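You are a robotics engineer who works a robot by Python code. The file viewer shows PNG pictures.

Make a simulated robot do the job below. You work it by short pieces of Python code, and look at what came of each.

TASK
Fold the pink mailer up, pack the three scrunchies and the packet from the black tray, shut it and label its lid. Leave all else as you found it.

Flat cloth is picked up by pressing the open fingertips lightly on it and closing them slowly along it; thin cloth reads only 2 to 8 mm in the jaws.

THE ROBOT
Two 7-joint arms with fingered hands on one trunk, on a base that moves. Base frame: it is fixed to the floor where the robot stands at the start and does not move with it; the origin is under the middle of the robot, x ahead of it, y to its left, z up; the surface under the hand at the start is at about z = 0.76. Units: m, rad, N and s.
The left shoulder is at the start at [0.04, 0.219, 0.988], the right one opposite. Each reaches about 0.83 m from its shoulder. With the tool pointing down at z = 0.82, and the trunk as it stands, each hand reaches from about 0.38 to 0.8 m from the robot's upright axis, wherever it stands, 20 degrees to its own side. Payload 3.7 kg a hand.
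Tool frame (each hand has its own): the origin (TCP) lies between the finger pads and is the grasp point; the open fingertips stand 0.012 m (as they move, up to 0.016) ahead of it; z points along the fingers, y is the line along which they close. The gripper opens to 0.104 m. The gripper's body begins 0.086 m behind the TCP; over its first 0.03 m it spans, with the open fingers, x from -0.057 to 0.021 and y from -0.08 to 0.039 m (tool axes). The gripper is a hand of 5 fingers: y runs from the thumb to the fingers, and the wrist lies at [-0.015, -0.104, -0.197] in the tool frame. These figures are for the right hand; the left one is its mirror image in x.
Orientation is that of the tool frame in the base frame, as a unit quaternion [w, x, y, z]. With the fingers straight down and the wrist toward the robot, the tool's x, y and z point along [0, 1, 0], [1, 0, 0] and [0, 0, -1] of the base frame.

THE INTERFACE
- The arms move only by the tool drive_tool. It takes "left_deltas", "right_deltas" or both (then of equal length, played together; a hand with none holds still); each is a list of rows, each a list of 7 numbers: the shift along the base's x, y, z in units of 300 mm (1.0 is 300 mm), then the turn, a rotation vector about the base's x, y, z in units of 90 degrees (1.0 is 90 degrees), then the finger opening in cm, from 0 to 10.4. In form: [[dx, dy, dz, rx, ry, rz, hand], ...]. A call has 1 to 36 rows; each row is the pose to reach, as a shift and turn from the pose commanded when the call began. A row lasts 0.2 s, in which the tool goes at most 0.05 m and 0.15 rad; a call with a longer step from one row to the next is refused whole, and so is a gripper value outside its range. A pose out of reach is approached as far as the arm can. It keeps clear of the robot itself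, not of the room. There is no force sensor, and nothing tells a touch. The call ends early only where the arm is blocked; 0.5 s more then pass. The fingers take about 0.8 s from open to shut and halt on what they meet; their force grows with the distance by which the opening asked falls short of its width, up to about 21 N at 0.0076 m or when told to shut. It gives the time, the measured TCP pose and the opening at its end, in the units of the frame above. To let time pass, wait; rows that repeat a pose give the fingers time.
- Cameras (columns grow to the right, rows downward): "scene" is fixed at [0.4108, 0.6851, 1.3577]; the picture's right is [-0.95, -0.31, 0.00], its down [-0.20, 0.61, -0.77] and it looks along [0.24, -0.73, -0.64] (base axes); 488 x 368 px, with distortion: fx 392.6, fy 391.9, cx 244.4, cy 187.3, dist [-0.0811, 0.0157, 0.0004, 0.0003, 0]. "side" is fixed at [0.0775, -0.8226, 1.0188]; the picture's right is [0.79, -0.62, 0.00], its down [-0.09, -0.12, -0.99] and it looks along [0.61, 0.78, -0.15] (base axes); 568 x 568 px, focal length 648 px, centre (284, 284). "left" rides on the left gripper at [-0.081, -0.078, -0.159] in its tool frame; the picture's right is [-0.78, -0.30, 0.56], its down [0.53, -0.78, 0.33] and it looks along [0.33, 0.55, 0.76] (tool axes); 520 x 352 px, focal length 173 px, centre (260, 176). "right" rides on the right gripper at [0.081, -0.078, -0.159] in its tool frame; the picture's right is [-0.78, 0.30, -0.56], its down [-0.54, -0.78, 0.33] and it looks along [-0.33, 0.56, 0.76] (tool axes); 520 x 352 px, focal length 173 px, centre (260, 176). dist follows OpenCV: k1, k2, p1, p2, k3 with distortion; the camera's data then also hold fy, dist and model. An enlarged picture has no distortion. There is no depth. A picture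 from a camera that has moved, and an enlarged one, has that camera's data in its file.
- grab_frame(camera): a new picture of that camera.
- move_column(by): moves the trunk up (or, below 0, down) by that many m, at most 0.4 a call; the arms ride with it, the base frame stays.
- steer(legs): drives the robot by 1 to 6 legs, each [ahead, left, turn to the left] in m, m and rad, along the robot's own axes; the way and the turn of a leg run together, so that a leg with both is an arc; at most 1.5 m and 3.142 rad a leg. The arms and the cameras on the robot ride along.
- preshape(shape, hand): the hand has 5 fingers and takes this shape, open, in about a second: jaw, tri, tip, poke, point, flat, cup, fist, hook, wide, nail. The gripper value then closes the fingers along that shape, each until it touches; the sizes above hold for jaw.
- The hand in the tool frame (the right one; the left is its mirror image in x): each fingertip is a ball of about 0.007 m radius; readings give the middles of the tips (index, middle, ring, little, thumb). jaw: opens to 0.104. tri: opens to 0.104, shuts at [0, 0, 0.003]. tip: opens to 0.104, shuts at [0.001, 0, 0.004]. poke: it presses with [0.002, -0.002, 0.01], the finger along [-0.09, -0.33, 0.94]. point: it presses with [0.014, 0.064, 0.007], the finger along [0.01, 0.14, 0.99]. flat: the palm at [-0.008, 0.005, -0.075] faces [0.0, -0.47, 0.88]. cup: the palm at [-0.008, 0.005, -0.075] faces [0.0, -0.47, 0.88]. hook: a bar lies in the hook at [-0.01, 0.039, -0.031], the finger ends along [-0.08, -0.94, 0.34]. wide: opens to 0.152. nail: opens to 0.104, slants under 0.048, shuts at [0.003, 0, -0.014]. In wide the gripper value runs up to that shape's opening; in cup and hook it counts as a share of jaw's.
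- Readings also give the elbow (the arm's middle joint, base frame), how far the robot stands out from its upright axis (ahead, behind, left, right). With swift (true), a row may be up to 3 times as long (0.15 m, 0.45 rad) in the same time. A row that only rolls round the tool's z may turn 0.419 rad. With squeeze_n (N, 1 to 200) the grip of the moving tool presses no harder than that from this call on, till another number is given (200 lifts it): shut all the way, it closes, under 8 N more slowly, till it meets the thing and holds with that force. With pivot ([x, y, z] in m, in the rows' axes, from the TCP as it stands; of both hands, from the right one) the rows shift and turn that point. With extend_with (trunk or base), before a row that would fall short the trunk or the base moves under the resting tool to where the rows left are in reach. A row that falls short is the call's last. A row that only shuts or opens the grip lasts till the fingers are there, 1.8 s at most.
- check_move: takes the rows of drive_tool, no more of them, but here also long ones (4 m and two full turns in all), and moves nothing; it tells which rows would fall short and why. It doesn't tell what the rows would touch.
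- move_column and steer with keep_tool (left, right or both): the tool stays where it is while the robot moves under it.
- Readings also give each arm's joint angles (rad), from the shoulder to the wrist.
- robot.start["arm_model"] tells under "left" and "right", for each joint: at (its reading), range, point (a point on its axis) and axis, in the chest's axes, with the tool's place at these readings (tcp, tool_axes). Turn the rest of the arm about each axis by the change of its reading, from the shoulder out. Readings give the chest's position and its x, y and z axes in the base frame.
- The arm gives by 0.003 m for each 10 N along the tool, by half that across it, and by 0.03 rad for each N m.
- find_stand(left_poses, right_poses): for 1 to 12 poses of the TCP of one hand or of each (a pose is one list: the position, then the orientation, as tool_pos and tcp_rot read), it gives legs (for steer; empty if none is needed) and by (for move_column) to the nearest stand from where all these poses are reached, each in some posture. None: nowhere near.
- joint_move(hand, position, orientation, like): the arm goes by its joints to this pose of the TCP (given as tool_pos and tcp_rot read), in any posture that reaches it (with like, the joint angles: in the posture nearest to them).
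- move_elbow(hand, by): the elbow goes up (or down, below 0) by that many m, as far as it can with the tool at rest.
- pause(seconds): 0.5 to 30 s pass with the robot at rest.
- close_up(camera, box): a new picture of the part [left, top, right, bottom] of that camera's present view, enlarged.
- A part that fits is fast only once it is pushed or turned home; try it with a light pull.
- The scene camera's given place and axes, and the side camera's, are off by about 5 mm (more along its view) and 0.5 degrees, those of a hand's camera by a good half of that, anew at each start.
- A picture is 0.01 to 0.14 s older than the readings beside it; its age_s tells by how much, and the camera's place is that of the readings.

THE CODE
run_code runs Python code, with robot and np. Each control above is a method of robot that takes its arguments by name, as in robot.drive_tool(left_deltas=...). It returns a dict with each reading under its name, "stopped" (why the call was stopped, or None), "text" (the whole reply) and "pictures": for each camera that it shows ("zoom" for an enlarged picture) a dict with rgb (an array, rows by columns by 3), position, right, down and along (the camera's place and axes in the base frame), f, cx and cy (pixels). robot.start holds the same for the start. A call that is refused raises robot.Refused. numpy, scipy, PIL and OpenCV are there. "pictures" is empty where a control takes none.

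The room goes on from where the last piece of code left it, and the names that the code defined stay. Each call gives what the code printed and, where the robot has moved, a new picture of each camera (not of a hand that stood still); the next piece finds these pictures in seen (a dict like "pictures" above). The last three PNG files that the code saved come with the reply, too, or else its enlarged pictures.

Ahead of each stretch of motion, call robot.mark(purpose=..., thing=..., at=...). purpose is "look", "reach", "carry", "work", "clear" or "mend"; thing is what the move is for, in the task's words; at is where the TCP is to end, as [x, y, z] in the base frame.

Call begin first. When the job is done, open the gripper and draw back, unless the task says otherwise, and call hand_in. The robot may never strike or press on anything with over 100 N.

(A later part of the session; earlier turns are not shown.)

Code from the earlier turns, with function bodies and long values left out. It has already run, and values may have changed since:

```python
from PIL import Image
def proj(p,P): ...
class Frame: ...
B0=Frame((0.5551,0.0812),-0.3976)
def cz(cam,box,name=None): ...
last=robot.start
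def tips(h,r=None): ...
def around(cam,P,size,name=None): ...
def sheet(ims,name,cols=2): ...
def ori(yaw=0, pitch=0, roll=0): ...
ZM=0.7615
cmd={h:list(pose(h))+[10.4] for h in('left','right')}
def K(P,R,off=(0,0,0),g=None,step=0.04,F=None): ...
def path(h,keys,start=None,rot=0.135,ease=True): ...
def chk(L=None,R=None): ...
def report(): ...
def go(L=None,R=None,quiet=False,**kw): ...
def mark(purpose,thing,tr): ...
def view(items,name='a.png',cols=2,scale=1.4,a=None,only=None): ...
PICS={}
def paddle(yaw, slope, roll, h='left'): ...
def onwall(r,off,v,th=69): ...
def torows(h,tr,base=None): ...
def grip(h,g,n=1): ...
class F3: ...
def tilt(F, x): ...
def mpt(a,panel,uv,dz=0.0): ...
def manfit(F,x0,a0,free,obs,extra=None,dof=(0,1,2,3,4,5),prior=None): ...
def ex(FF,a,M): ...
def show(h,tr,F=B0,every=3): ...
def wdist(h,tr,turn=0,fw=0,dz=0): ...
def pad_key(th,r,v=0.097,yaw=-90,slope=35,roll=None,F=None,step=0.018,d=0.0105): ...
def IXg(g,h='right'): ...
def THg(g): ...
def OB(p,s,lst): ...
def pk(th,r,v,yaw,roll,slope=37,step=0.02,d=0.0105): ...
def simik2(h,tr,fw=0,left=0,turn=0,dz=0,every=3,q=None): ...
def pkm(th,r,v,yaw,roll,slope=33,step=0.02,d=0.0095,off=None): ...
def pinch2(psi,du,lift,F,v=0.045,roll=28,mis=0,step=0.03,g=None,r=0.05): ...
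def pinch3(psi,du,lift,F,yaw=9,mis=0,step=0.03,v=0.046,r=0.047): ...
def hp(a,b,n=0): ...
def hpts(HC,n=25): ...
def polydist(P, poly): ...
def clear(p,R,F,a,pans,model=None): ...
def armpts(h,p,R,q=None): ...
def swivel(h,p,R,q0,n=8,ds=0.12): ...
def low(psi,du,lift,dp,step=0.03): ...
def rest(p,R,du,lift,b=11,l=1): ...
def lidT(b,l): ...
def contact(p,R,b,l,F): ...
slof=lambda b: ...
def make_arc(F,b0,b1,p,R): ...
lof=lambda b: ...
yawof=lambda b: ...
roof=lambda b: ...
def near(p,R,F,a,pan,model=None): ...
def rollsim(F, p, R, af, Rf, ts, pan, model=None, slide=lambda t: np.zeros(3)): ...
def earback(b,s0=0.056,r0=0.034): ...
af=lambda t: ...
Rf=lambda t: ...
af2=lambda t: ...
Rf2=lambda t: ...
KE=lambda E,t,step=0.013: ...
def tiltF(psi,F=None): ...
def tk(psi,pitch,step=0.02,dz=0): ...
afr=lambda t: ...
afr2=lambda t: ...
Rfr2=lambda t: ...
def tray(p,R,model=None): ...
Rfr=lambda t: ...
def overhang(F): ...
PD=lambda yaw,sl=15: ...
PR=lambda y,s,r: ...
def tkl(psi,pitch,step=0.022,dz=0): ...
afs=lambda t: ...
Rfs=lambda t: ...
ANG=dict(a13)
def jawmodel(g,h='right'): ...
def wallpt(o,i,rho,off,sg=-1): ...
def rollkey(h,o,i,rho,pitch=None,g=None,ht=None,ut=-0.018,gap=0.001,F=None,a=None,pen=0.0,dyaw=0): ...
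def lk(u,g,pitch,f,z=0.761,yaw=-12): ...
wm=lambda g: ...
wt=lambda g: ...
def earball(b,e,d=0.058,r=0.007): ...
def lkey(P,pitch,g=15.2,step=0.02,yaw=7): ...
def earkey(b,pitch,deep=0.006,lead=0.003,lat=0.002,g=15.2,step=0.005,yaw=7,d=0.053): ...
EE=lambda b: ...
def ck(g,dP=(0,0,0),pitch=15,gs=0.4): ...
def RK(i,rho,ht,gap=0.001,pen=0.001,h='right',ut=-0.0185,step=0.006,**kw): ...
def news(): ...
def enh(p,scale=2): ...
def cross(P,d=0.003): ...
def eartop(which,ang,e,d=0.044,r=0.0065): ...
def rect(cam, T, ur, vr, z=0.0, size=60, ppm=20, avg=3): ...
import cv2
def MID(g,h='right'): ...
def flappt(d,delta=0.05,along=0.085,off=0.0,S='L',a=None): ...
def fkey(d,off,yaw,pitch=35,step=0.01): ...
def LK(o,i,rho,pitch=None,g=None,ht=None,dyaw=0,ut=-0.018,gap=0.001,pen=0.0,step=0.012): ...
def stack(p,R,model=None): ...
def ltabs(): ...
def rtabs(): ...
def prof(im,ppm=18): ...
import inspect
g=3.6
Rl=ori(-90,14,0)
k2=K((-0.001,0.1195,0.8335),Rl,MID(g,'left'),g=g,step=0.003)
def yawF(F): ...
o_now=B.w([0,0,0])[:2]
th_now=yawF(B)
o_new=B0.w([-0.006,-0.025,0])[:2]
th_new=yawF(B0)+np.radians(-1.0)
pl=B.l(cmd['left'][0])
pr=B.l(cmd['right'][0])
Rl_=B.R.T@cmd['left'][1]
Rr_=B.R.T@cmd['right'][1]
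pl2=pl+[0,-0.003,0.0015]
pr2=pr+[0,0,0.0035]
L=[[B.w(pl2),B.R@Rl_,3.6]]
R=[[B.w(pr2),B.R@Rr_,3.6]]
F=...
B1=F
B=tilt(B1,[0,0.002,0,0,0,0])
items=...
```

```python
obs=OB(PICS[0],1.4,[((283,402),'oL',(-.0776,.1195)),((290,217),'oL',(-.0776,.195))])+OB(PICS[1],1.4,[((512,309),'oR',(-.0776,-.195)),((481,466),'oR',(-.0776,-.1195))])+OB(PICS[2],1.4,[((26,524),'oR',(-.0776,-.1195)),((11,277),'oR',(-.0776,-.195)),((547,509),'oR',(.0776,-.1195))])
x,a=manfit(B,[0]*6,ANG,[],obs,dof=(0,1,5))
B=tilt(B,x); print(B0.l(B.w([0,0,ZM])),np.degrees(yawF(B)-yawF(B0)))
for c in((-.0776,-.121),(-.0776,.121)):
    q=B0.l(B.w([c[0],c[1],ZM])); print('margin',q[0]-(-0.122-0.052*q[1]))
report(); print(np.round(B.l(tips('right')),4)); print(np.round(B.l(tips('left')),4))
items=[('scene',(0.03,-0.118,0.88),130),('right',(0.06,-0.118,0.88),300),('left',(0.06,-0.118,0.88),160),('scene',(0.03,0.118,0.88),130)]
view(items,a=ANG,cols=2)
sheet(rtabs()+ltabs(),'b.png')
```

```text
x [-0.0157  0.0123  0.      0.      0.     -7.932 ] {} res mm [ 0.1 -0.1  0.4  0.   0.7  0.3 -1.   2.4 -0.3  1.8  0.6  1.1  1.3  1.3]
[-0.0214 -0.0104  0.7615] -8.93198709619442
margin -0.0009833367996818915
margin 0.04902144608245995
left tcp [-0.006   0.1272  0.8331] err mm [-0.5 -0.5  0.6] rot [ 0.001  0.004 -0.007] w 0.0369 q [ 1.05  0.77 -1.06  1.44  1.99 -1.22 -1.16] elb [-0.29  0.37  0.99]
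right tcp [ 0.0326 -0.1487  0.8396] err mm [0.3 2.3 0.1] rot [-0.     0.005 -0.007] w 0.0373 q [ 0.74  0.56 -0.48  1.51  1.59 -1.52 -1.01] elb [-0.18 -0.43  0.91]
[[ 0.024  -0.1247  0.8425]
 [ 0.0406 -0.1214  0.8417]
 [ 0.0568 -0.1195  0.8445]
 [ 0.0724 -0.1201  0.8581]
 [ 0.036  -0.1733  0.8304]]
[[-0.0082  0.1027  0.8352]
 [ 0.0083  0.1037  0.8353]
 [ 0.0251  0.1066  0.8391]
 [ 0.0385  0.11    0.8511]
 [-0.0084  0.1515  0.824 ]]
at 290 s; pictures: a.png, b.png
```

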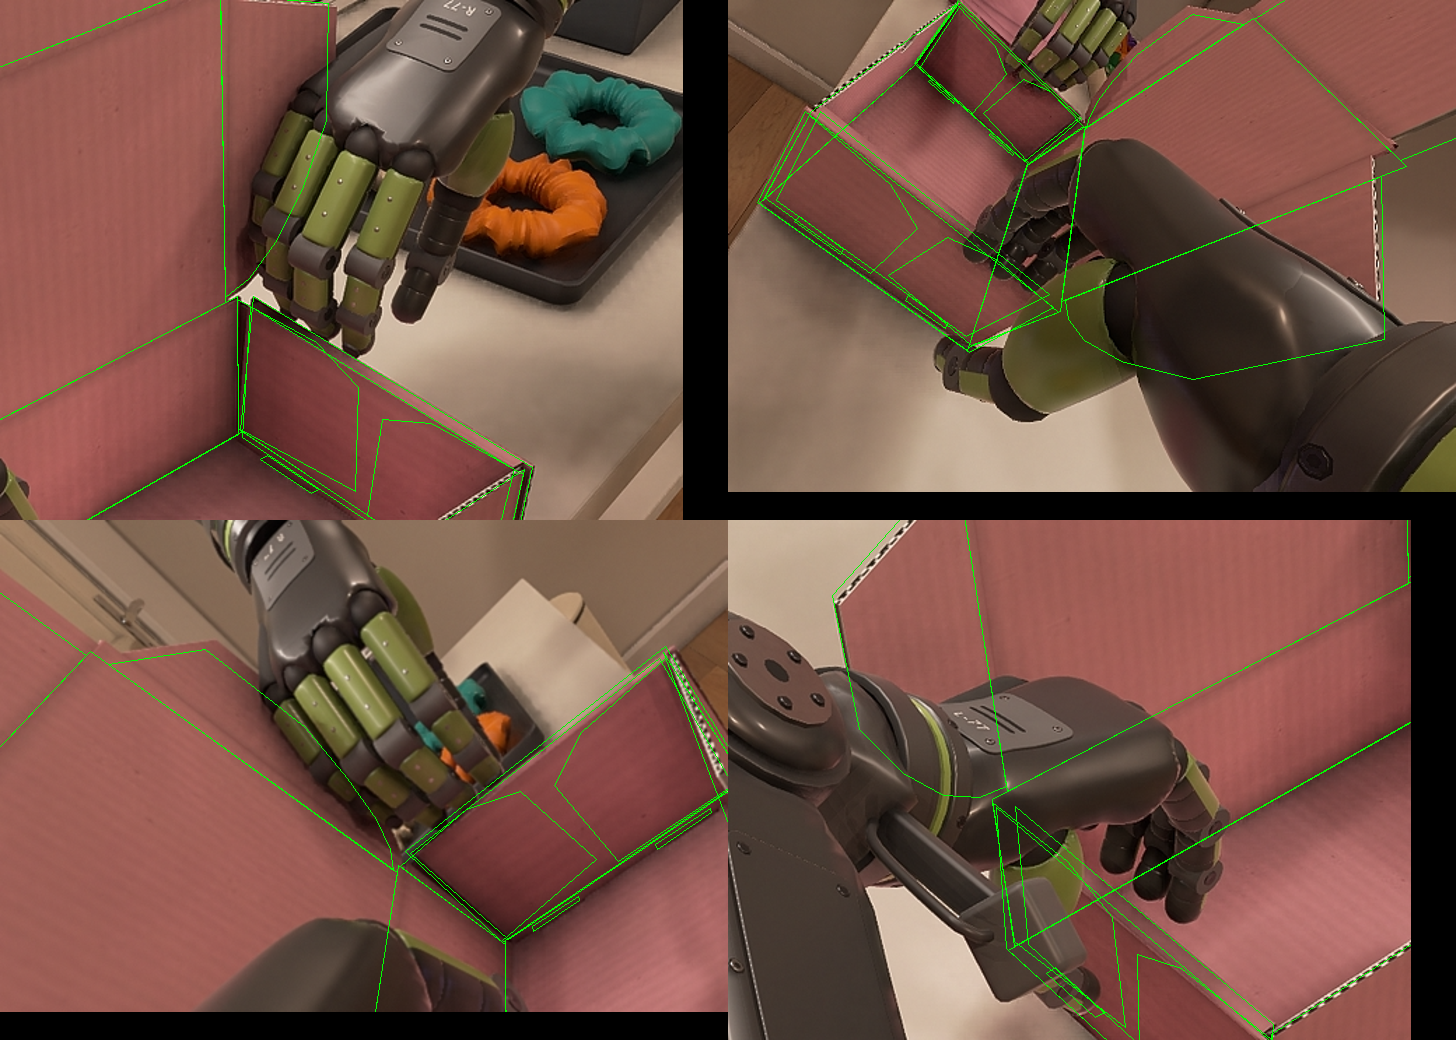

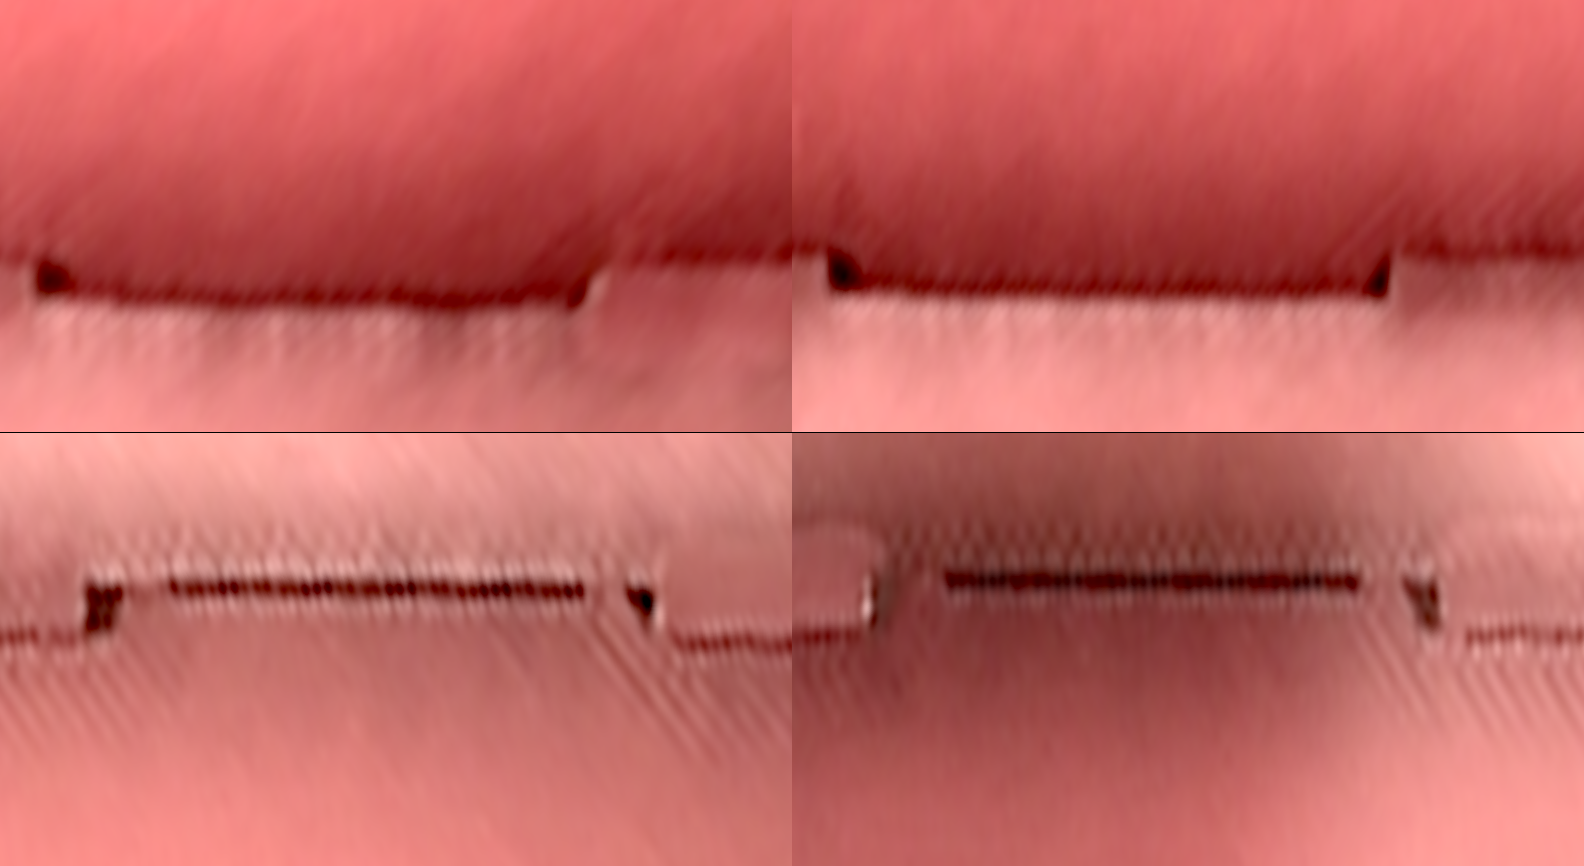

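```python
ims=[Image.fromarray(cz('side',b)['rgb'].astype(np.uint8)) for b in([385,235,525,375],[385,310,568,493],[180,360,340,520],[280,360,440,520])]
sheet([i.resize((795,795),Image.BICUBIC) for i in ims],'a.png')
ims=[Image.fromarray(cz('scene',b)['rgb'].astype(np.uint8)) for b in([200,0,330,98],[315,90,405,158])]
sheet([i.resize((780,590),Image.BICUBIC) for i in ims],'b.png')
```

```text
at 290 s; pictures: a.png, b.png
```

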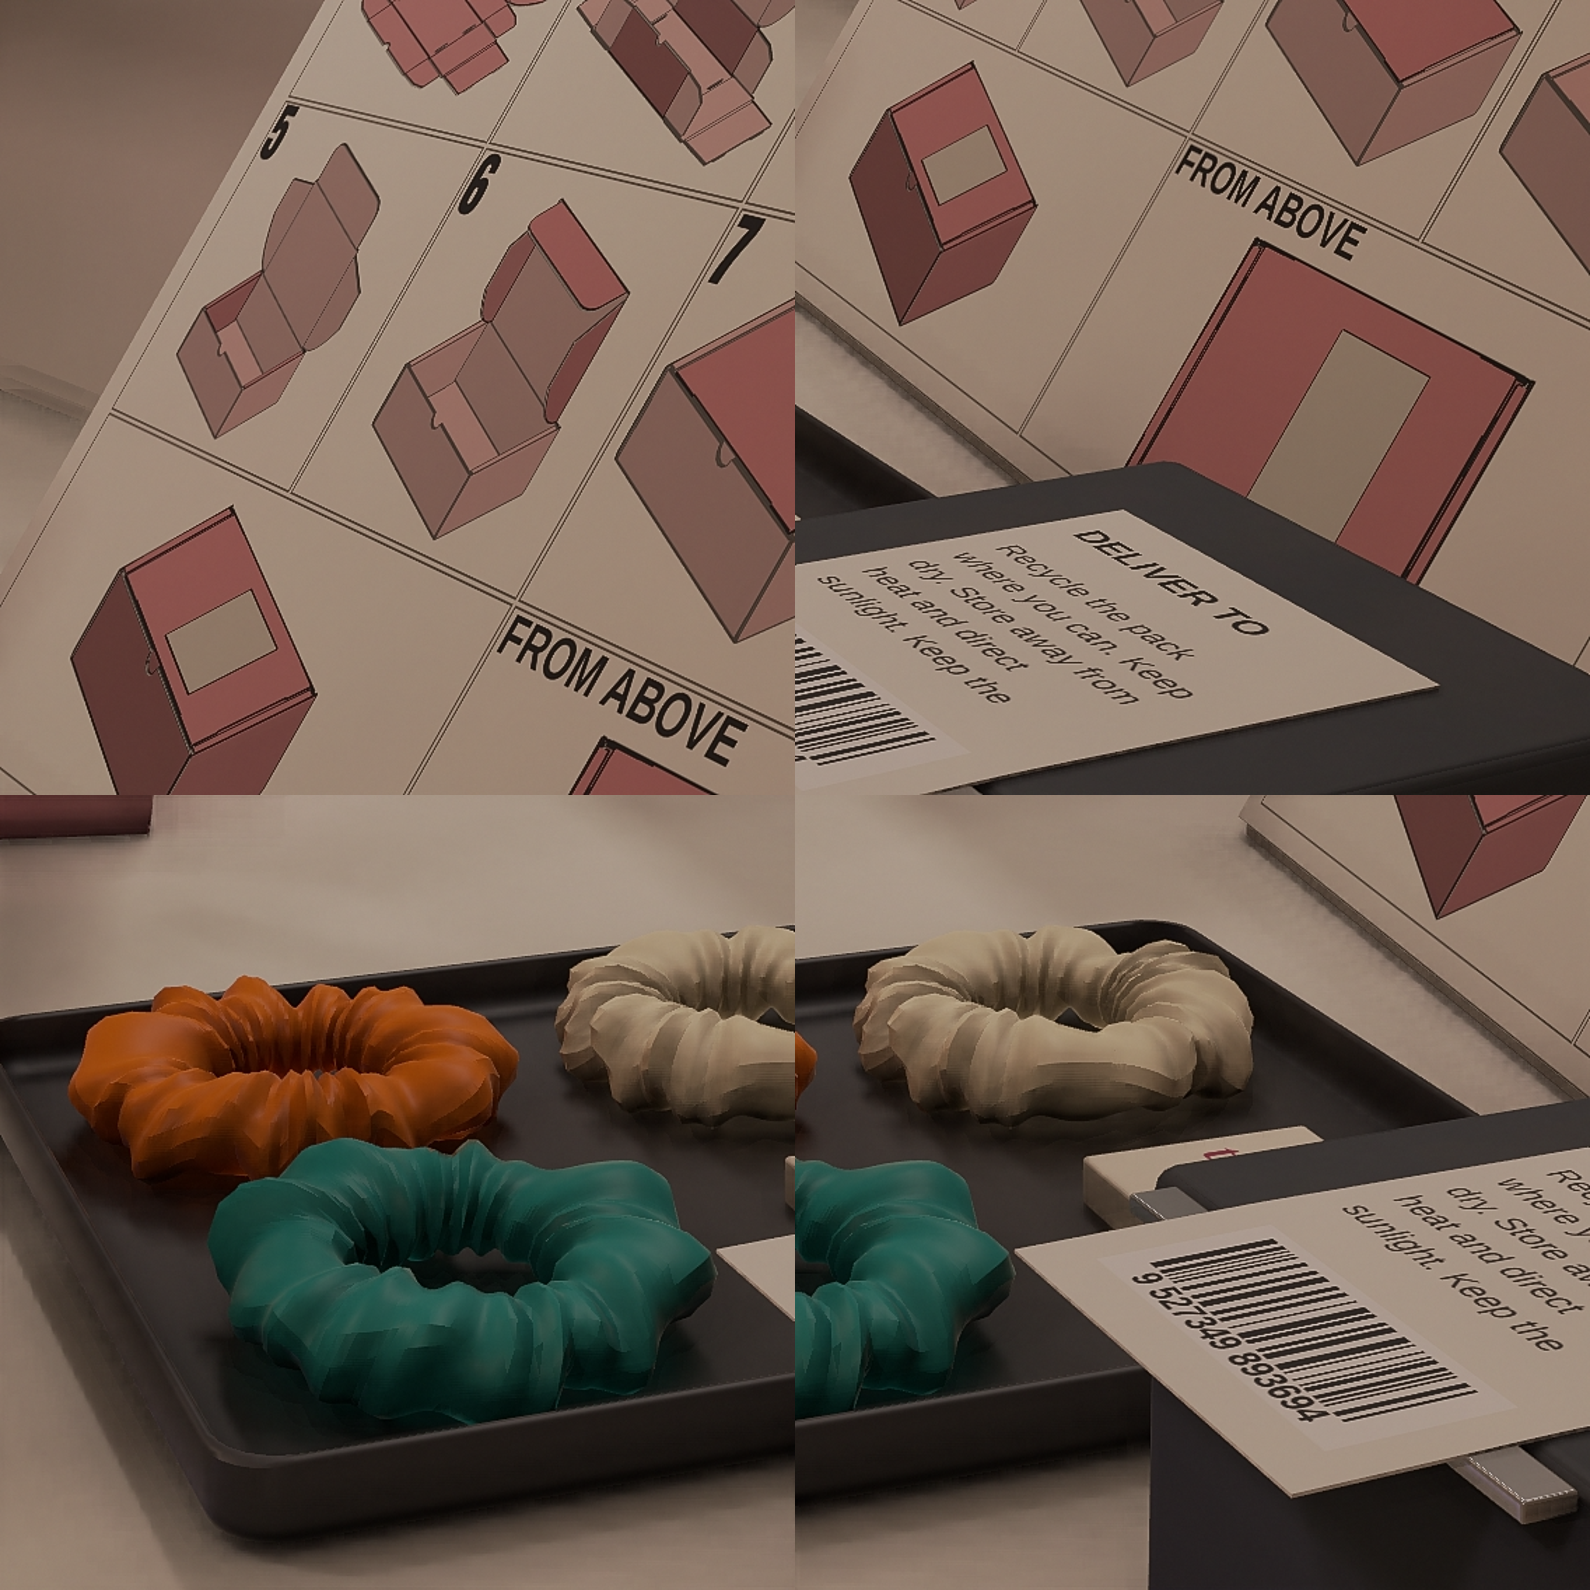

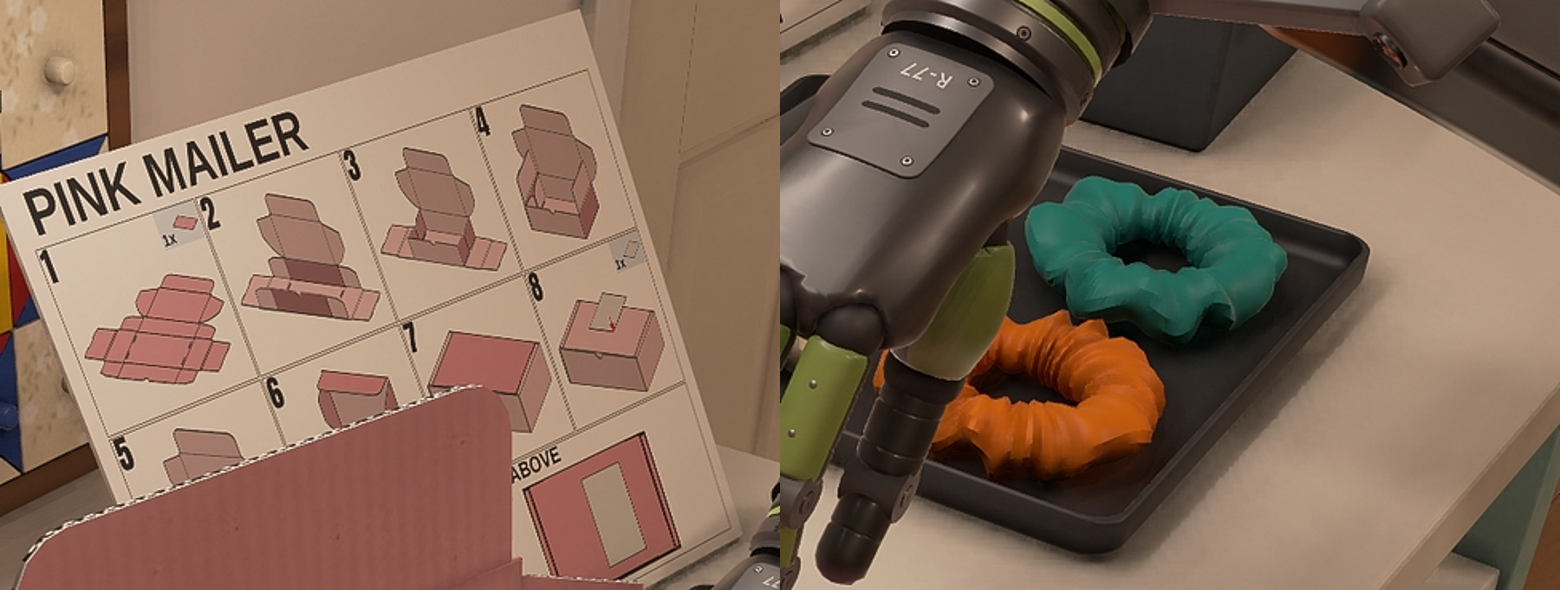

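```python
def ringballs(c,Rm,r,n=48):
    t=np.linspace(0,2*np.pi,n,endpoint=False); return np.c_[c[0]+Rm*np.cos(t),c[1]+Rm*np.sin(t),np.full(n,c[2])]
def ringmask(p,c,Rm,r,sq=1.0):
    H,W=p['rgb'].shape[:2]; m=np.zeros((H*2,W*2),np.uint8)
    P=B0.w(ringballs(c,Rm,r,72)); uv=proj(p,P); d=(P-p['position'])@p['along']
    for (x,y),dd in zip(uv,d): cv2.circle(m,(int(x*2*16),int(y*2*16)),int(r*p['f']/dd*2*16),255,-1,cv2.LINE_AA,4)
    return cv2.resize(m,(W,H),interpolation=cv2.INTER_AREA)/255.
def colmask(p,name):
    a=p['rgb'].astype(float); r,g,b=a[...,0],a[...,1],a[...,2]
    if name=='orange': return (r>1.9*g)&(g>1.5*b)&(r>55)
    if name=='teal': return (g>1.5*r+5)&(g>25)
ps=around('side',B0.w([0.06,-0.43,0.778]),220); pc=around('scene',B0.w([0.035,-0.43,0.778]),80)
from scipy.optimize import minimize
RINGS={}
for name,c0 in(('teal',(0.039,-0.486)),('orange',(0.031,-0.381))):
    M=[(p,colmask(p,name).astype(float)) for p in(ps,pc)]
    def cost(x):
        return sum(np.abs(ringmask(p,x[:3]/1000,x[3]/1000,x[4]/1000)-m).sum()/m.sum() for p,m in M)
    x0=np.array([c0[0]*1000,c0[1]*1000,778,31,14.])
    s=minimize(cost,x0,method='Nelder-Mead',options=dict(initial_simplex=np.r_[[x0],x0+2*np.eye(5)],xatol=0.1,fatol=1e-4,maxfev=500))
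    print(name,np.round(s.x,1),round(s.fun,3)); RINGS[name]=s.x/1000
ims=[]
RINGS['cream']=np.r_[0.134,-0.372,RINGS['teal'][2:]]
for p in(ps,pc):
    a=p['rgb'].astype(np.uint8).copy()
    for n,x in RINGS.items():
        m=(ringmask(p,x[:3],x[3],x[4])>0.5).astype(np.uint8); cs,_=cv2.findContours(m,cv2.RETR_LIST,cv2.CHAIN_APPROX_NONE); cv2.drawContours(a,cs,-1,(255,255,0),1)
    ims.append(Image.fromarray(a).resize((int(a.shape[1]*1.4),int(a.shape[0]*1.4))))
sheet(ims,'a.png')
```

```text
teal [  39.  -484.4  778.2   32.2    9.9] 0.411
orange [  21.2 -379.6  778.7   28.     9. ] 0.709
at 290 s; pictures: a.png
```

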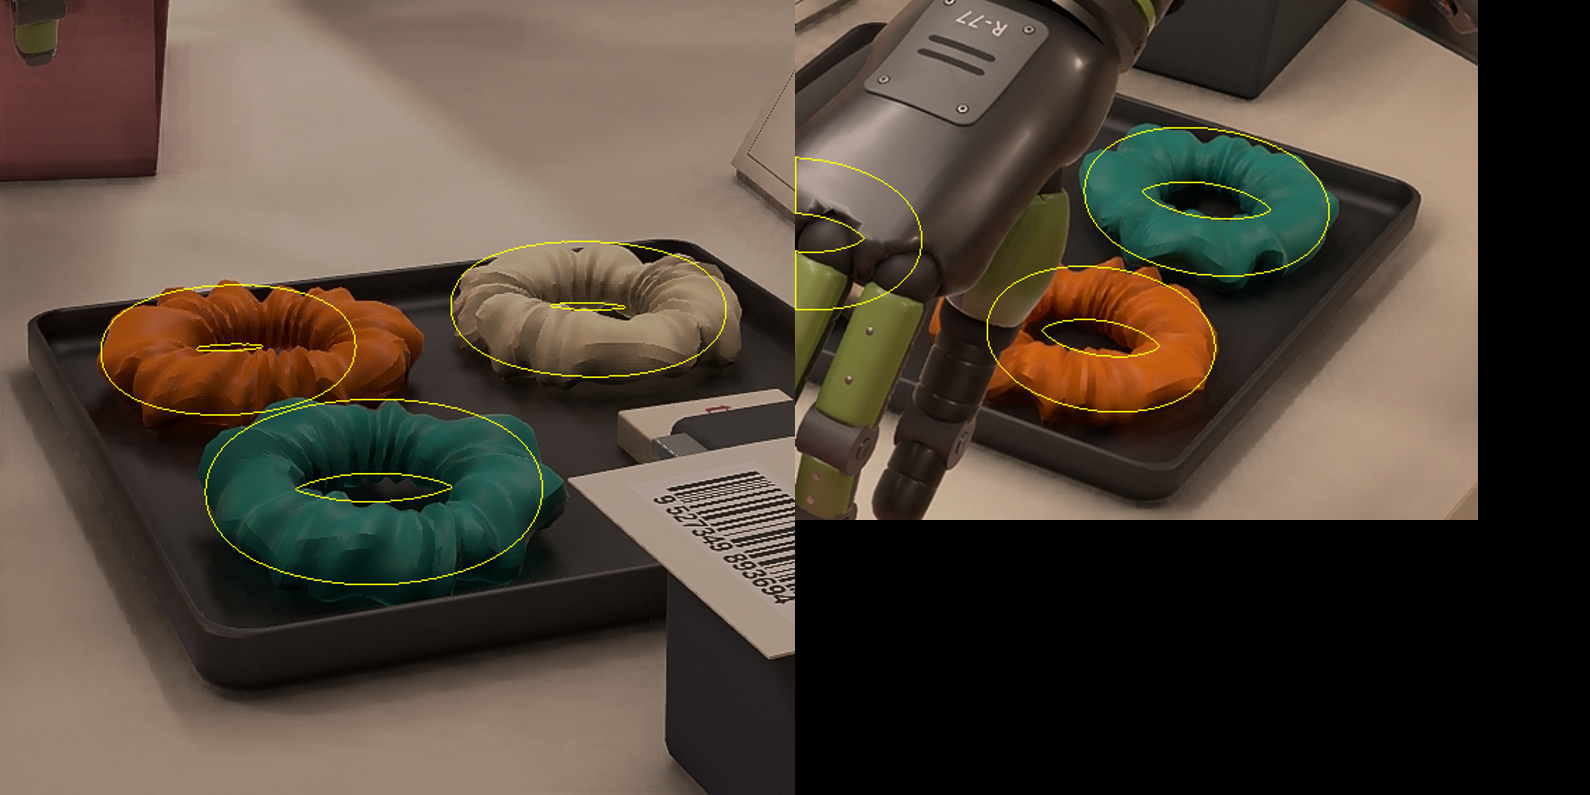

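```python
RINGS={'teal':np.array([0.040,-0.484,0.7765,0.031,0.013]),'orange':np.array([0.031,-0.380,0.7765,0.031,0.013]),'cream':np.array([0.137,-0.372,0.7765,0.031,0.013])}
def showrings(pp,rings=None,name='a.png',sc=1.4):
    ims=[]
    for p in pp:
        a=p['rgb'].astype(np.uint8).copy()
        for n,x in (rings or RINGS).items():
            m=(ringmask(p,x[:3],x[3],x[4])>0.5).astype(np.uint8); cs,_=cv2.findContours(m,cv2.RETR_LIST,cv2.CHAIN_APPROX_NONE); cv2.drawContours(a,cs,-1,(255,255,0),1)
        ims.append(Image.fromarray(a).resize((int(a.shape[1]*sc),int(a.shape[0]*sc))))
    sheet(ims,name)
showrings([ps,pc])
print([l for l in last['text'].split('\n')])
```

```text
['t: 290.4', 'left_tool_pos: [0.5931, 0.1913, 0.8331]', 'left_tcp_rot: [0.118, 0.971, -0.208, -0.027]', 'left_width: 0.0369', 'left_shape: wide', 'left_fingertips: [[-0.0054, 0.0238, 0.0037], [0.0111, 0.025, 0.0039], [0.0281, 0.0252, 0.0], [0.0418, 0.0266, -0.0121], [0.0008, -0.0259, 0.003]]', 'left_joint angles: [1.054, 0.771, -1.065, 1.435, 1.99, -1.22, -1.161]', 'left_elbow: [0.4826, 0.5489, 0.9871]', 'right_tool_pos: [0.4809, -0.0637, 0.8396]', 'right_tcp_rot: [0.023, 0.208, 0.97, 0.12]', 'right_width: 0.0373', 'right_shape: jaw', 'right_fingertips: [[0.0054, 0.0249, 0.0033], [-0.0115, 0.0258, 0.0042], [-0.0278, 0.0262, 0.0014], [-0.0431, 0.027, -0.0126], [-0.0002, -0.0263, 0.0029]]', 'right_joint angles: [0.738, 0.564, -0.475, 1.506, 1.587, -1.518, -1.009]', 'right_elbow: [0.1543, -0.1882, 0.9072]', "left joints allow a turn about the tool's z of: [2.094, -3.665]", "right joints allow a turn about the tool's z of: [2.269, -2.269]", 'trunk travel left (down, up): [-0.336, 0.136]', 'robot x, y, heading: [0.0832, 0.2481, -0.387]', 'stands out: [0.562, 0.381, 0.504, 0.457]', 'chest position: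 [0.0851, 0.2513, 1.0978]', 'chest axes: [[0.9228, -0.3854, -0.0021], [0.3854, 0.9228, -0.0001], [0.0019, -0.0007, 1.0]]']
at 290 s; pictures: a.png
```

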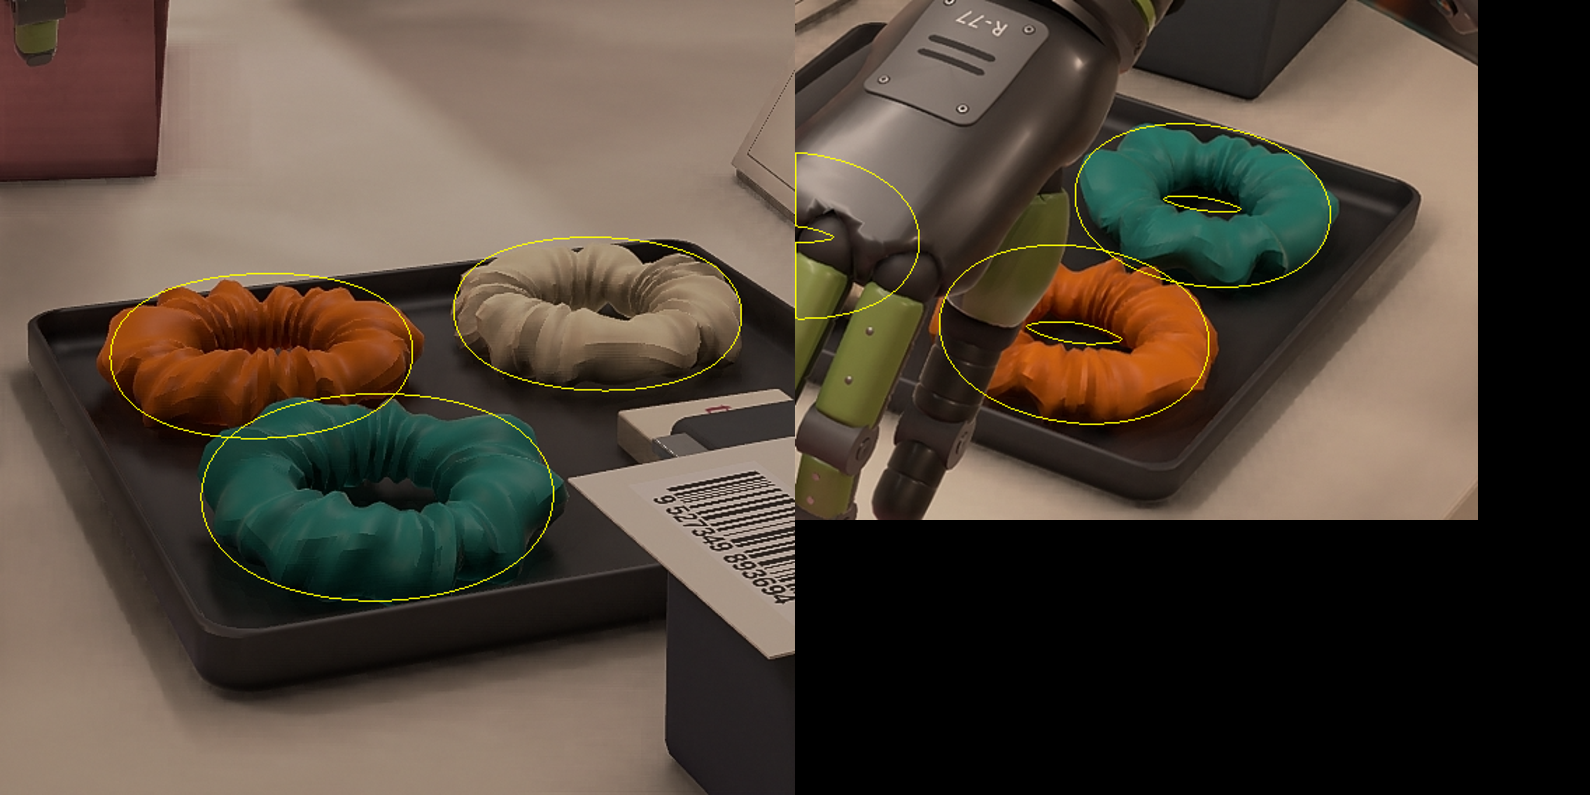

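```python
RINGS={'teal':np.array([0.040,-0.484,0.775,0.031,0.012]),'orange':np.array([0.031,-0.381,0.775,0.031,0.012]),'cream':np.array([0.137,-0.373,0.775,0.031,0.012])}
PIT=8
def ringkey(c,yaw,z,g,F,step=0.04,pit=None):
    R=ori(yaw,PIT if pit is None else pit,0); d=np.array([np.cos(np.radians(yaw)),np.sin(np.radians(yaw)),0]); xl=np.array([-d[1],d[0],0])
    P=np.array([c[0],c[1],z])+0.0305*d+0.004*xl
    return K(P,R,g=g,step=step,F=F)
GO=4.2
kr=[K((0.012,-0.195,0.866),ori(85,12,0),g=GO),K((0.06,-0.30,0.885),ori(30,10,0),g=GO,F=B0),ringkey(RINGS['cream'],-35,0.835,GO,B0)]
R=path('right',kr)
kl=[K((-0.010,0.1175,0.826),ori(-87,8,0),g=3.6,step=0.012),K((-0.010,0.1165,0.813),ori(-89,3,0),g=3.0,step=0.012)]
L=path('left',kl)
for p,Rr,gg in R[::2]: print(np.round(B0.l(p),3),clear(p,Rr,B,ANG,['oR','l','dR'],jawmodel(gg)))
for p,Rr,gg in L: print(np.round(B.l(p),3),clear(p,Rr,B,ANG,['oL','iL','l','dL'],jawmodel(gg,'left')))
q=simik2('right',R)
kd=ringkey(RINGS['cream'],-35,0.7785,GO,B0)
print(np.round(B0.l(kd['p']+np.array([IXg(GO),MID(GO),THg(GO)])@kd['R'].T),4))
r=chk(L=L,R=R)
```

```text
[-0.026 -0.179  0.85 ] {'oR': (17.1, 'mid'), 'l': (27.1, 'lit3'), 'dR': (17.2, 'lit2'), 'table': (73.3, 'th')}
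[-0.032 -0.219  0.871] {'oR': (60.8, 'ix'), 'l': (63.8, 'ring3'), 'dR': (14.5, 'lit3'), 'table': (94.5, 'th')}
[ 0.002 -0.253  0.88 ] {'oR': (90.3, 'ix2'), 'l': (79.5, 'ix3'), 'dR': (20.3, 'mid3'), 'table': (103.5, 'th')}
[ 0.041 -0.285  0.884] {'oR': (124.5, 'ix'), 'l': (111.0, 'ix3'), 'dR': (51.5, 'ix3'), 'table': (108.6, 'th')}
[ 0.072 -0.311  0.884] {'oR': (163.3, 'ix'), 'l': (148.8, 'palm'), 'dR': (90.9, 'palm'), 'table': (109.0, 'th')}
[ 0.1   -0.335  0.879] {'oR': (193.6, 'th2'), 'l': (138.6, 'cam'), 'dR': (97.2, 'cam'), 'table': (103.6, 'th')}
[ 0.125 -0.356  0.868] {'oR': (193.2, 'cam'), 'l': (113.8, 'cam'), 'dR': (69.0, 'cam'), 'table': (92.6, 'th')}
[ 0.148 -0.375  0.851] {'oR': (185.8, 'cam'), 'l': (101.0, 'cam'), 'dR': (62.5, 'cam'), 'table': (76.4, 'th')}
[ 0.164 -0.387  0.835] {'oR': (189.4, 'cam'), 'l': (111.7, 'cam'), 'dR': (78.5, 'cam'), 'table': (60.5, 'th')}
[-0.009  0.119  0.829] {'oL': (13.9, 'lit'), 'iL': (8.6, 'ring'), 'l': (41.3, 'lit2'), 'dL': (42.7, 'lit2'), 'table': (53.7, 'th')}
[-0.01   0.117  0.823] {'oL': (12.5, 'th'), 'iL': (9.6, 'lit'), 'l': (41.8, 'lit2'), 'dL': (44.3, 'palm'), 'table': (49.3, 'th')}
[-0.01   0.117  0.813] {'oL': (10.3, 'th'), 'iL': (10.1, 'mid'), 'l': (41.5, 'lit2'), 'dL': (43.0, 'wrist'), 'table': (41.3, 'th')}
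0 [ 0.7   0.64 -0.45  1.62  1.59 -1.49 -0.92] err 0.000 0.00 elb [-0.28 -0.43  0.91] wr [-0.02 -0.33  1.02] d 0.450
3 [ 0.61  0.82 -0.36  1.79  1.48 -1.32 -0.56] err 0.000 0.00 elb [-0.32 -0.47  0.93] wr [-0.07 -0.37  1.05] d 0.412
6 [ 0.67  0.83 -0.38  1.72  1.23 -1.23 -0.25] err 0.000 0.00 elb [-0.31 -0.47  0.94] wr [-0.06 -0.38  1.06] d 0.428
9 [ 0.74  0.79 -0.43  1.66  0.9  -1.22  0.13] err 0.000 0.00 elb [-0.29 -0.47  0.94] wr [-0.04 -0.37  1.06] d 0.441
12 [ 0.8   0.7  -0.49  1.54  0.55 -1.28  0.49] err 0.000 0.00 elb [-0.27 -0.44  0.94] wr [-0.01 -0.35  1.05] d 0.467
15 [ 0.89  0.55 -0.54  1.29  0.24 -1.36  0.81] err 0.000 0.00 elb [-0.23 -0.4   0.94] wr [ 0.04 -0.33  1.02] d 0.511
16 [ 0.91  0.51 -0.56  1.23  0.18 -1.37  0.86] err 0.000 0.00 elb [-0.23 -0.39  0.94] wr [ 0.05 -0.32  1.02] d 0.521
[[ 0.1907 -0.3984  0.7789]
 [ 0.186  -0.4055  0.7787]
 [ 0.1414 -0.3712  0.7726]]
17 rows; every row is in reach
left fingertips at the last pose, as now bent (base frame): [[0.565, 0.166, 0.811], [0.58, 0.157, 0.811], [0.594, 0.148, 0.815], [0.605, 0.14, 0.828], [0.596, 0.206, 0.81]]
right fingertips at the last pose, as now bent (base frame): [[0.575, -0.358, 0.834], [0.561, -0.367, 0.834], [0.547, -0.377, 0.837], [0.534, -0.384, 0.85], [0.544, -0.319, 0.828]]
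at 290 s; pictures: scene, side
```

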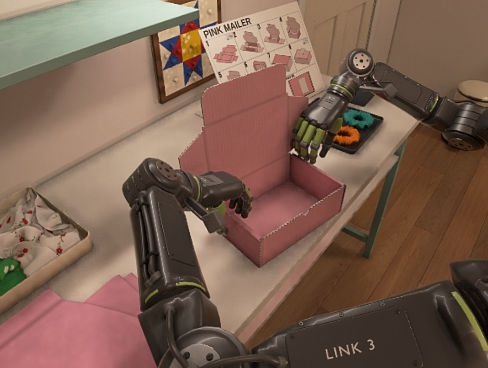

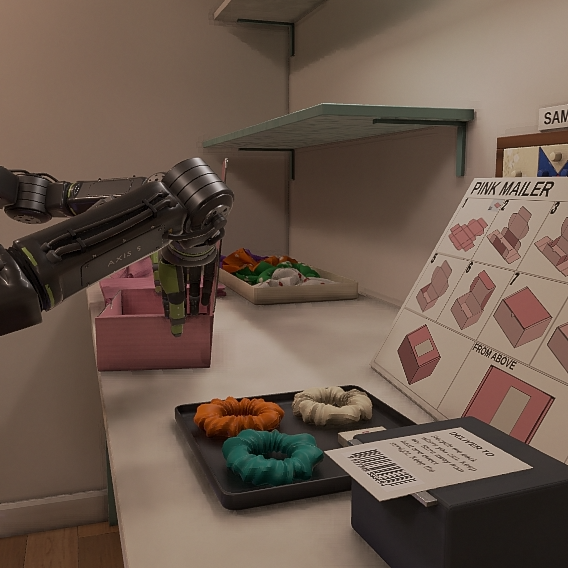

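```python
L2=L+[[L[-1][0],L[-1][1],g_] for g_ in(2.2,1.5,0.9,0.3,0.0)]
mark('reach','cream scrunchie',R)
go(L=L2,R=R,squeeze_n=12)
items=[('scene',(-0.076,0.118,0.80),100),('scene',(-0.03,-0.118,0.80),110),('side',(0,-0.12,0.80),170),('left',(0,0.1145,0.81),200)]
view(items,a=ANG,only=['oL','iL','f','b','oR','iR','floor'],cols=2)
showrings([around('right',B0.w([0.12,-0.40,0.775]),260),around('scene',B0.w([0.10,-0.42,0.778]),90)],name='b.png')
```

```text
>> left joints allow a turn about the tool's z of: [2.094, -3.665]
  >> right joints allow a turn about the tool's z of: [1.047, -1.571]
left tcp [-0.0096  0.1165  0.8139] err mm [0.4 0.  0.9] rot [-0.002  0.001 -0.007] w 0.0042 q [ 1.14  0.7  -1.18  1.43  1.86 -1.29 -1.13] elb [-0.26  0.35  1.  ]
right tcp [ 0.2422 -0.3447  0.8345] err mm [ 0.3 -1.3 -0.5] rot [ 0.003  0.    -0.006] w 0.0422 q [ 0.88  0.47 -0.45  1.24  0.12 -1.38  0.81] elb [-0.15 -0.39  0.93]
at 294 s; pictures: scene, right, left, side, a.png, b.png
```

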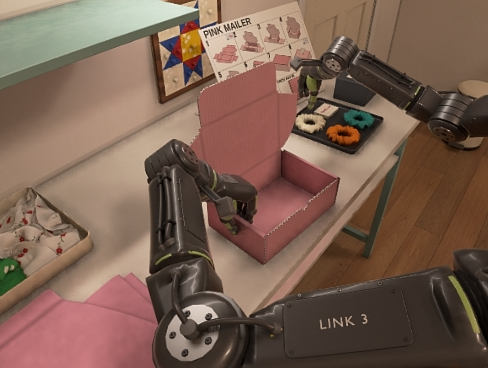

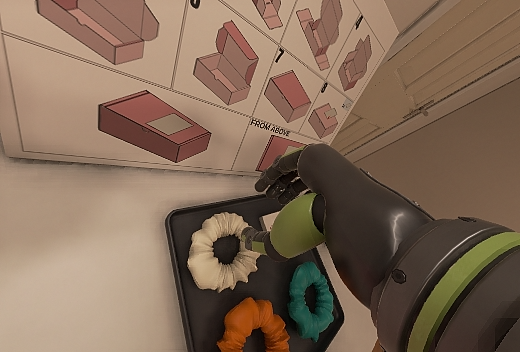

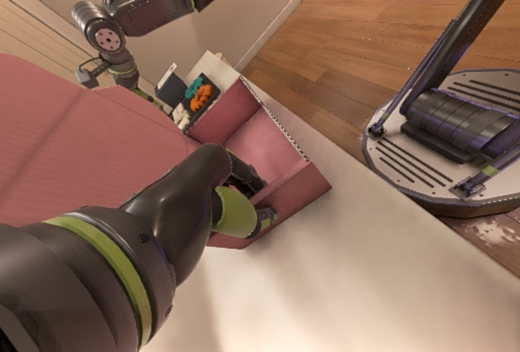

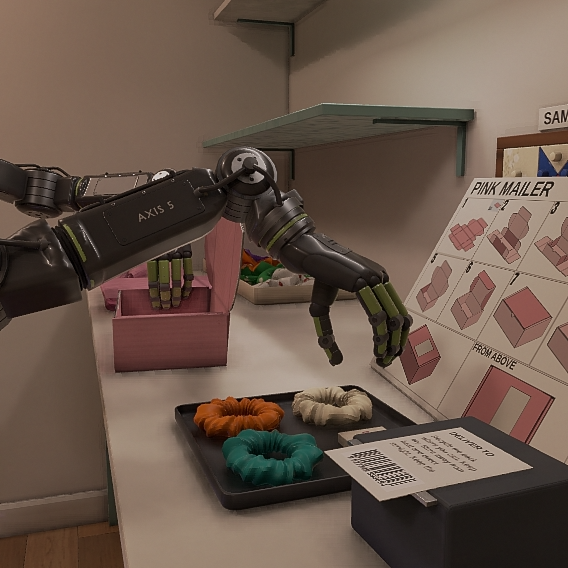

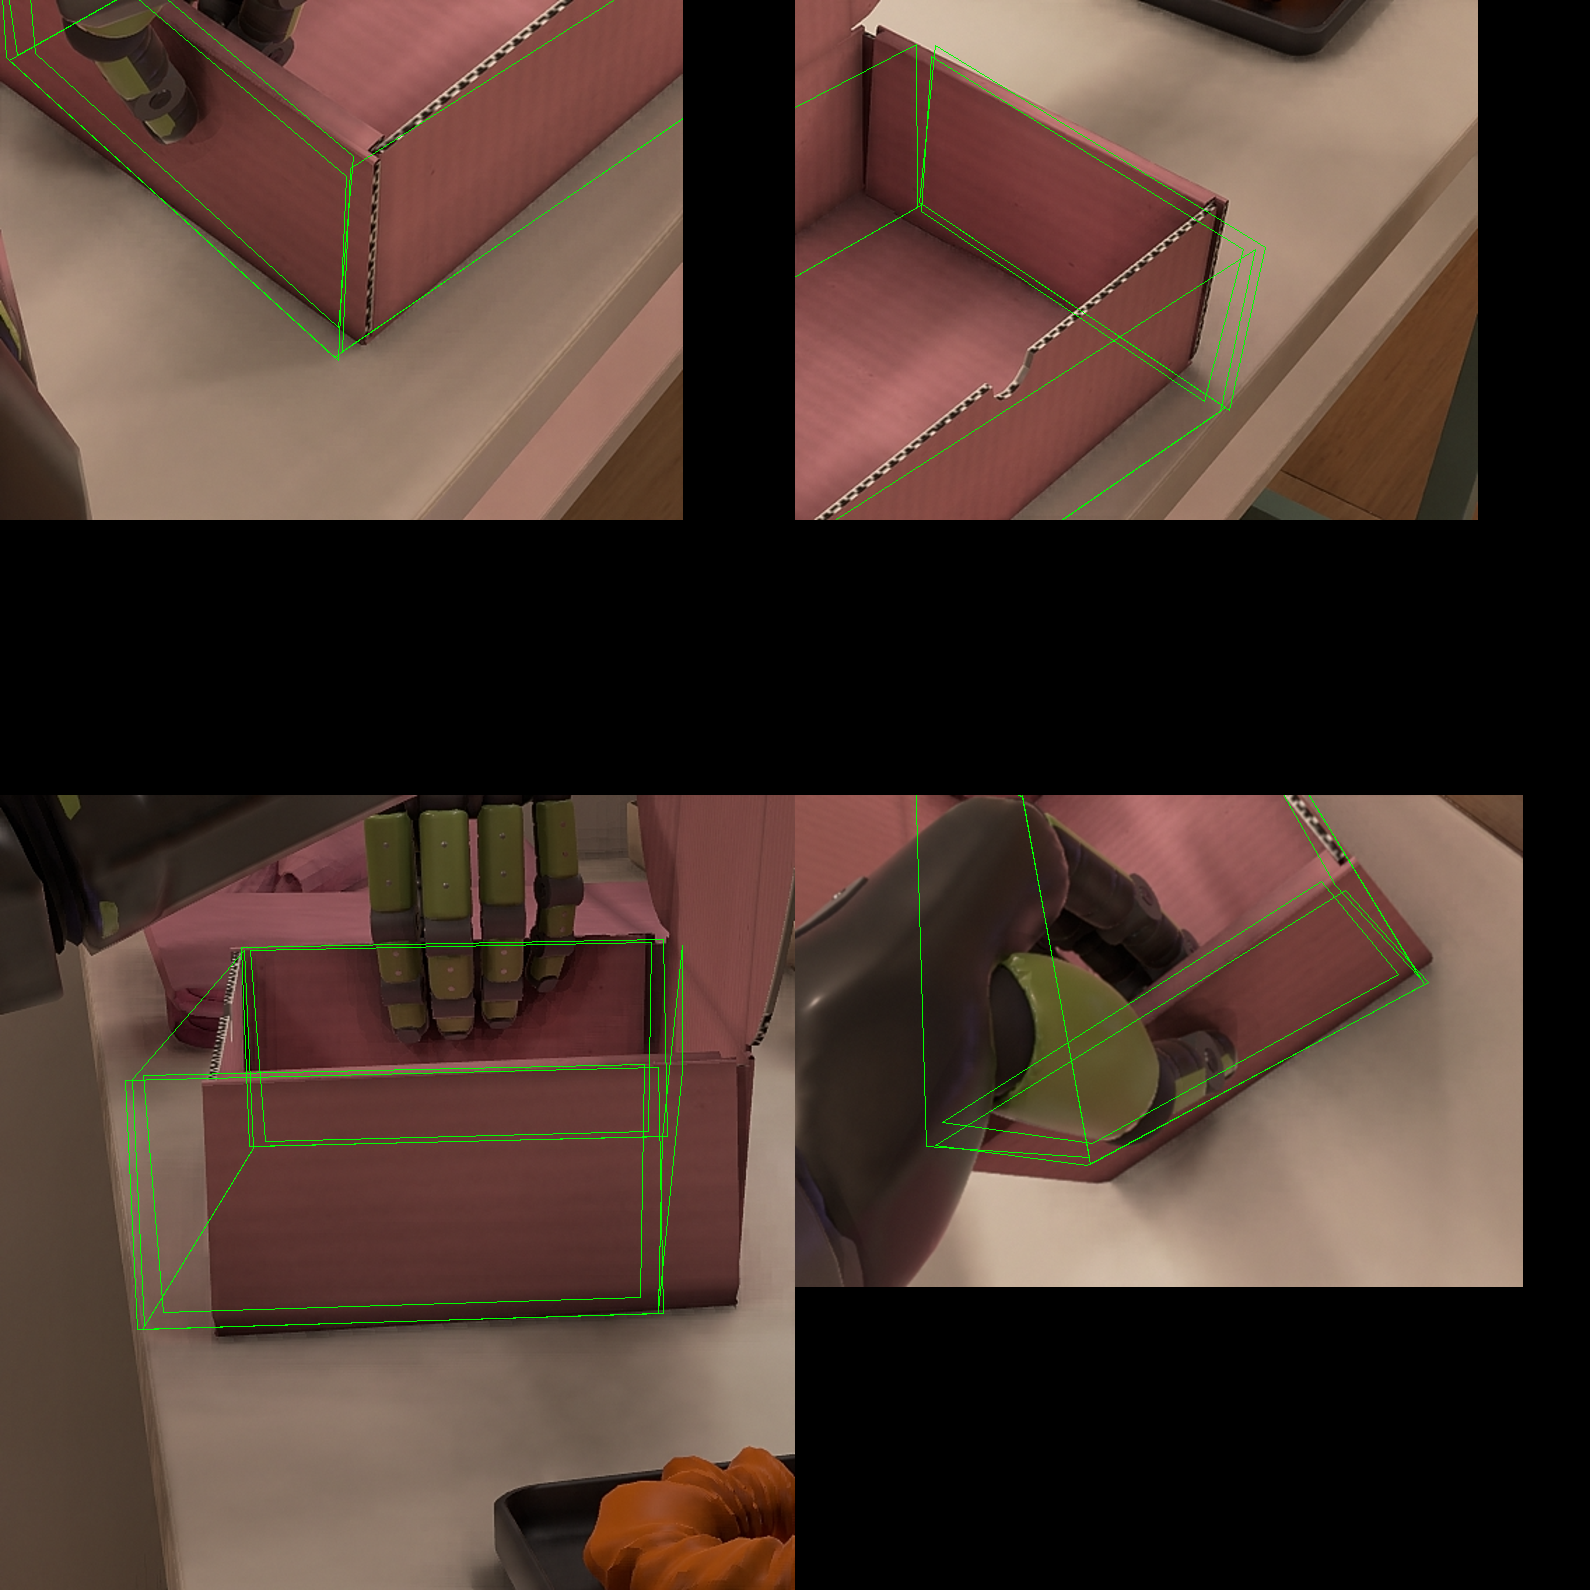

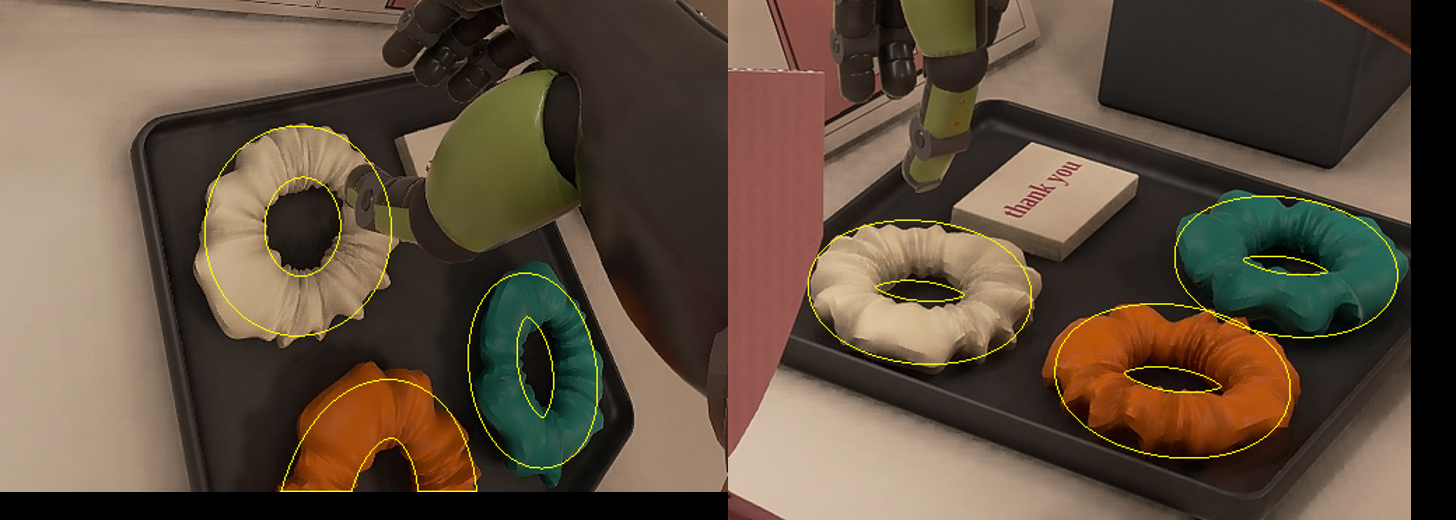

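```python
obs=OB(PICS[0],1.4,[((367,342),'oL',(-.0776,.1195)),((376,160),'oL',(-.0776,.195))])+OB(PICS[1],1.4,[((430,204),'oR',(-.0776,-.195)),((399,356),'oR',(-.0776,-.1195))])+OB(PICS[2],1.4,[((217,535),'oR',(-.0776,-.1195)),((203,286),'oR',(-.0776,-.195)),((736,505),'oR',(.0776,-.1195))])
x,a=manfit(B,[0]*6,ANG,[],obs,dof=(0,1,5))
B=tilt(B,x)
def boxinfo():
    print('box',np.round(B0.l(B.w([0,0,ZM])),4),np.round(np.degrees(yawF(B)-yawF(B0)),1),'margins',[round(float(q[0]-(-0.122-0.052*q[1])),3) for q in (B0.l(B.w([-.0776,v,ZM])) for v in(-.121,.121))])
boxinfo(); report()
view([('scene',(0.0,0,0.9),240),('side',(0.03,-0.12,0.9),330),('left',(0.0,0,0.85),330),('scene',(0.05,0.1,0.85),110)],a=ANG)
```

```text
x [ 0.0114 -0.0016  0.      0.      0.      5.9669] {} res mm [ 0.   0.4  0.3 -0.3  0.3 -0.5 -0.4  3.1 -0.3  1.7  0.6  1.1  1.4  1.2]
box [-0.0104 -0.0137  0.7615] -3.0 margins [0.021, 0.046]
left tcp [-0.0086  0.1196  0.8139] err mm [ 0.4 -0.   0.9] rot [-0.002  0.002 -0.007] w 0.0042 q [ 1.14  0.7  -1.18  1.43  1.86 -1.29 -1.13] elb [-0.24  0.38  1.  ]
right tcp [ 0.1939 -0.3653  0.8345] err mm [ 0.2 -1.3 -0.5] rot [ 0.003  0.    -0.006] w 0.0422 q [ 0.88  0.47 -0.45  1.24  0.12 -1.38  0.81] elb [-0.2  -0.37  0.93]
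at 294 s; pictures: a.png
```

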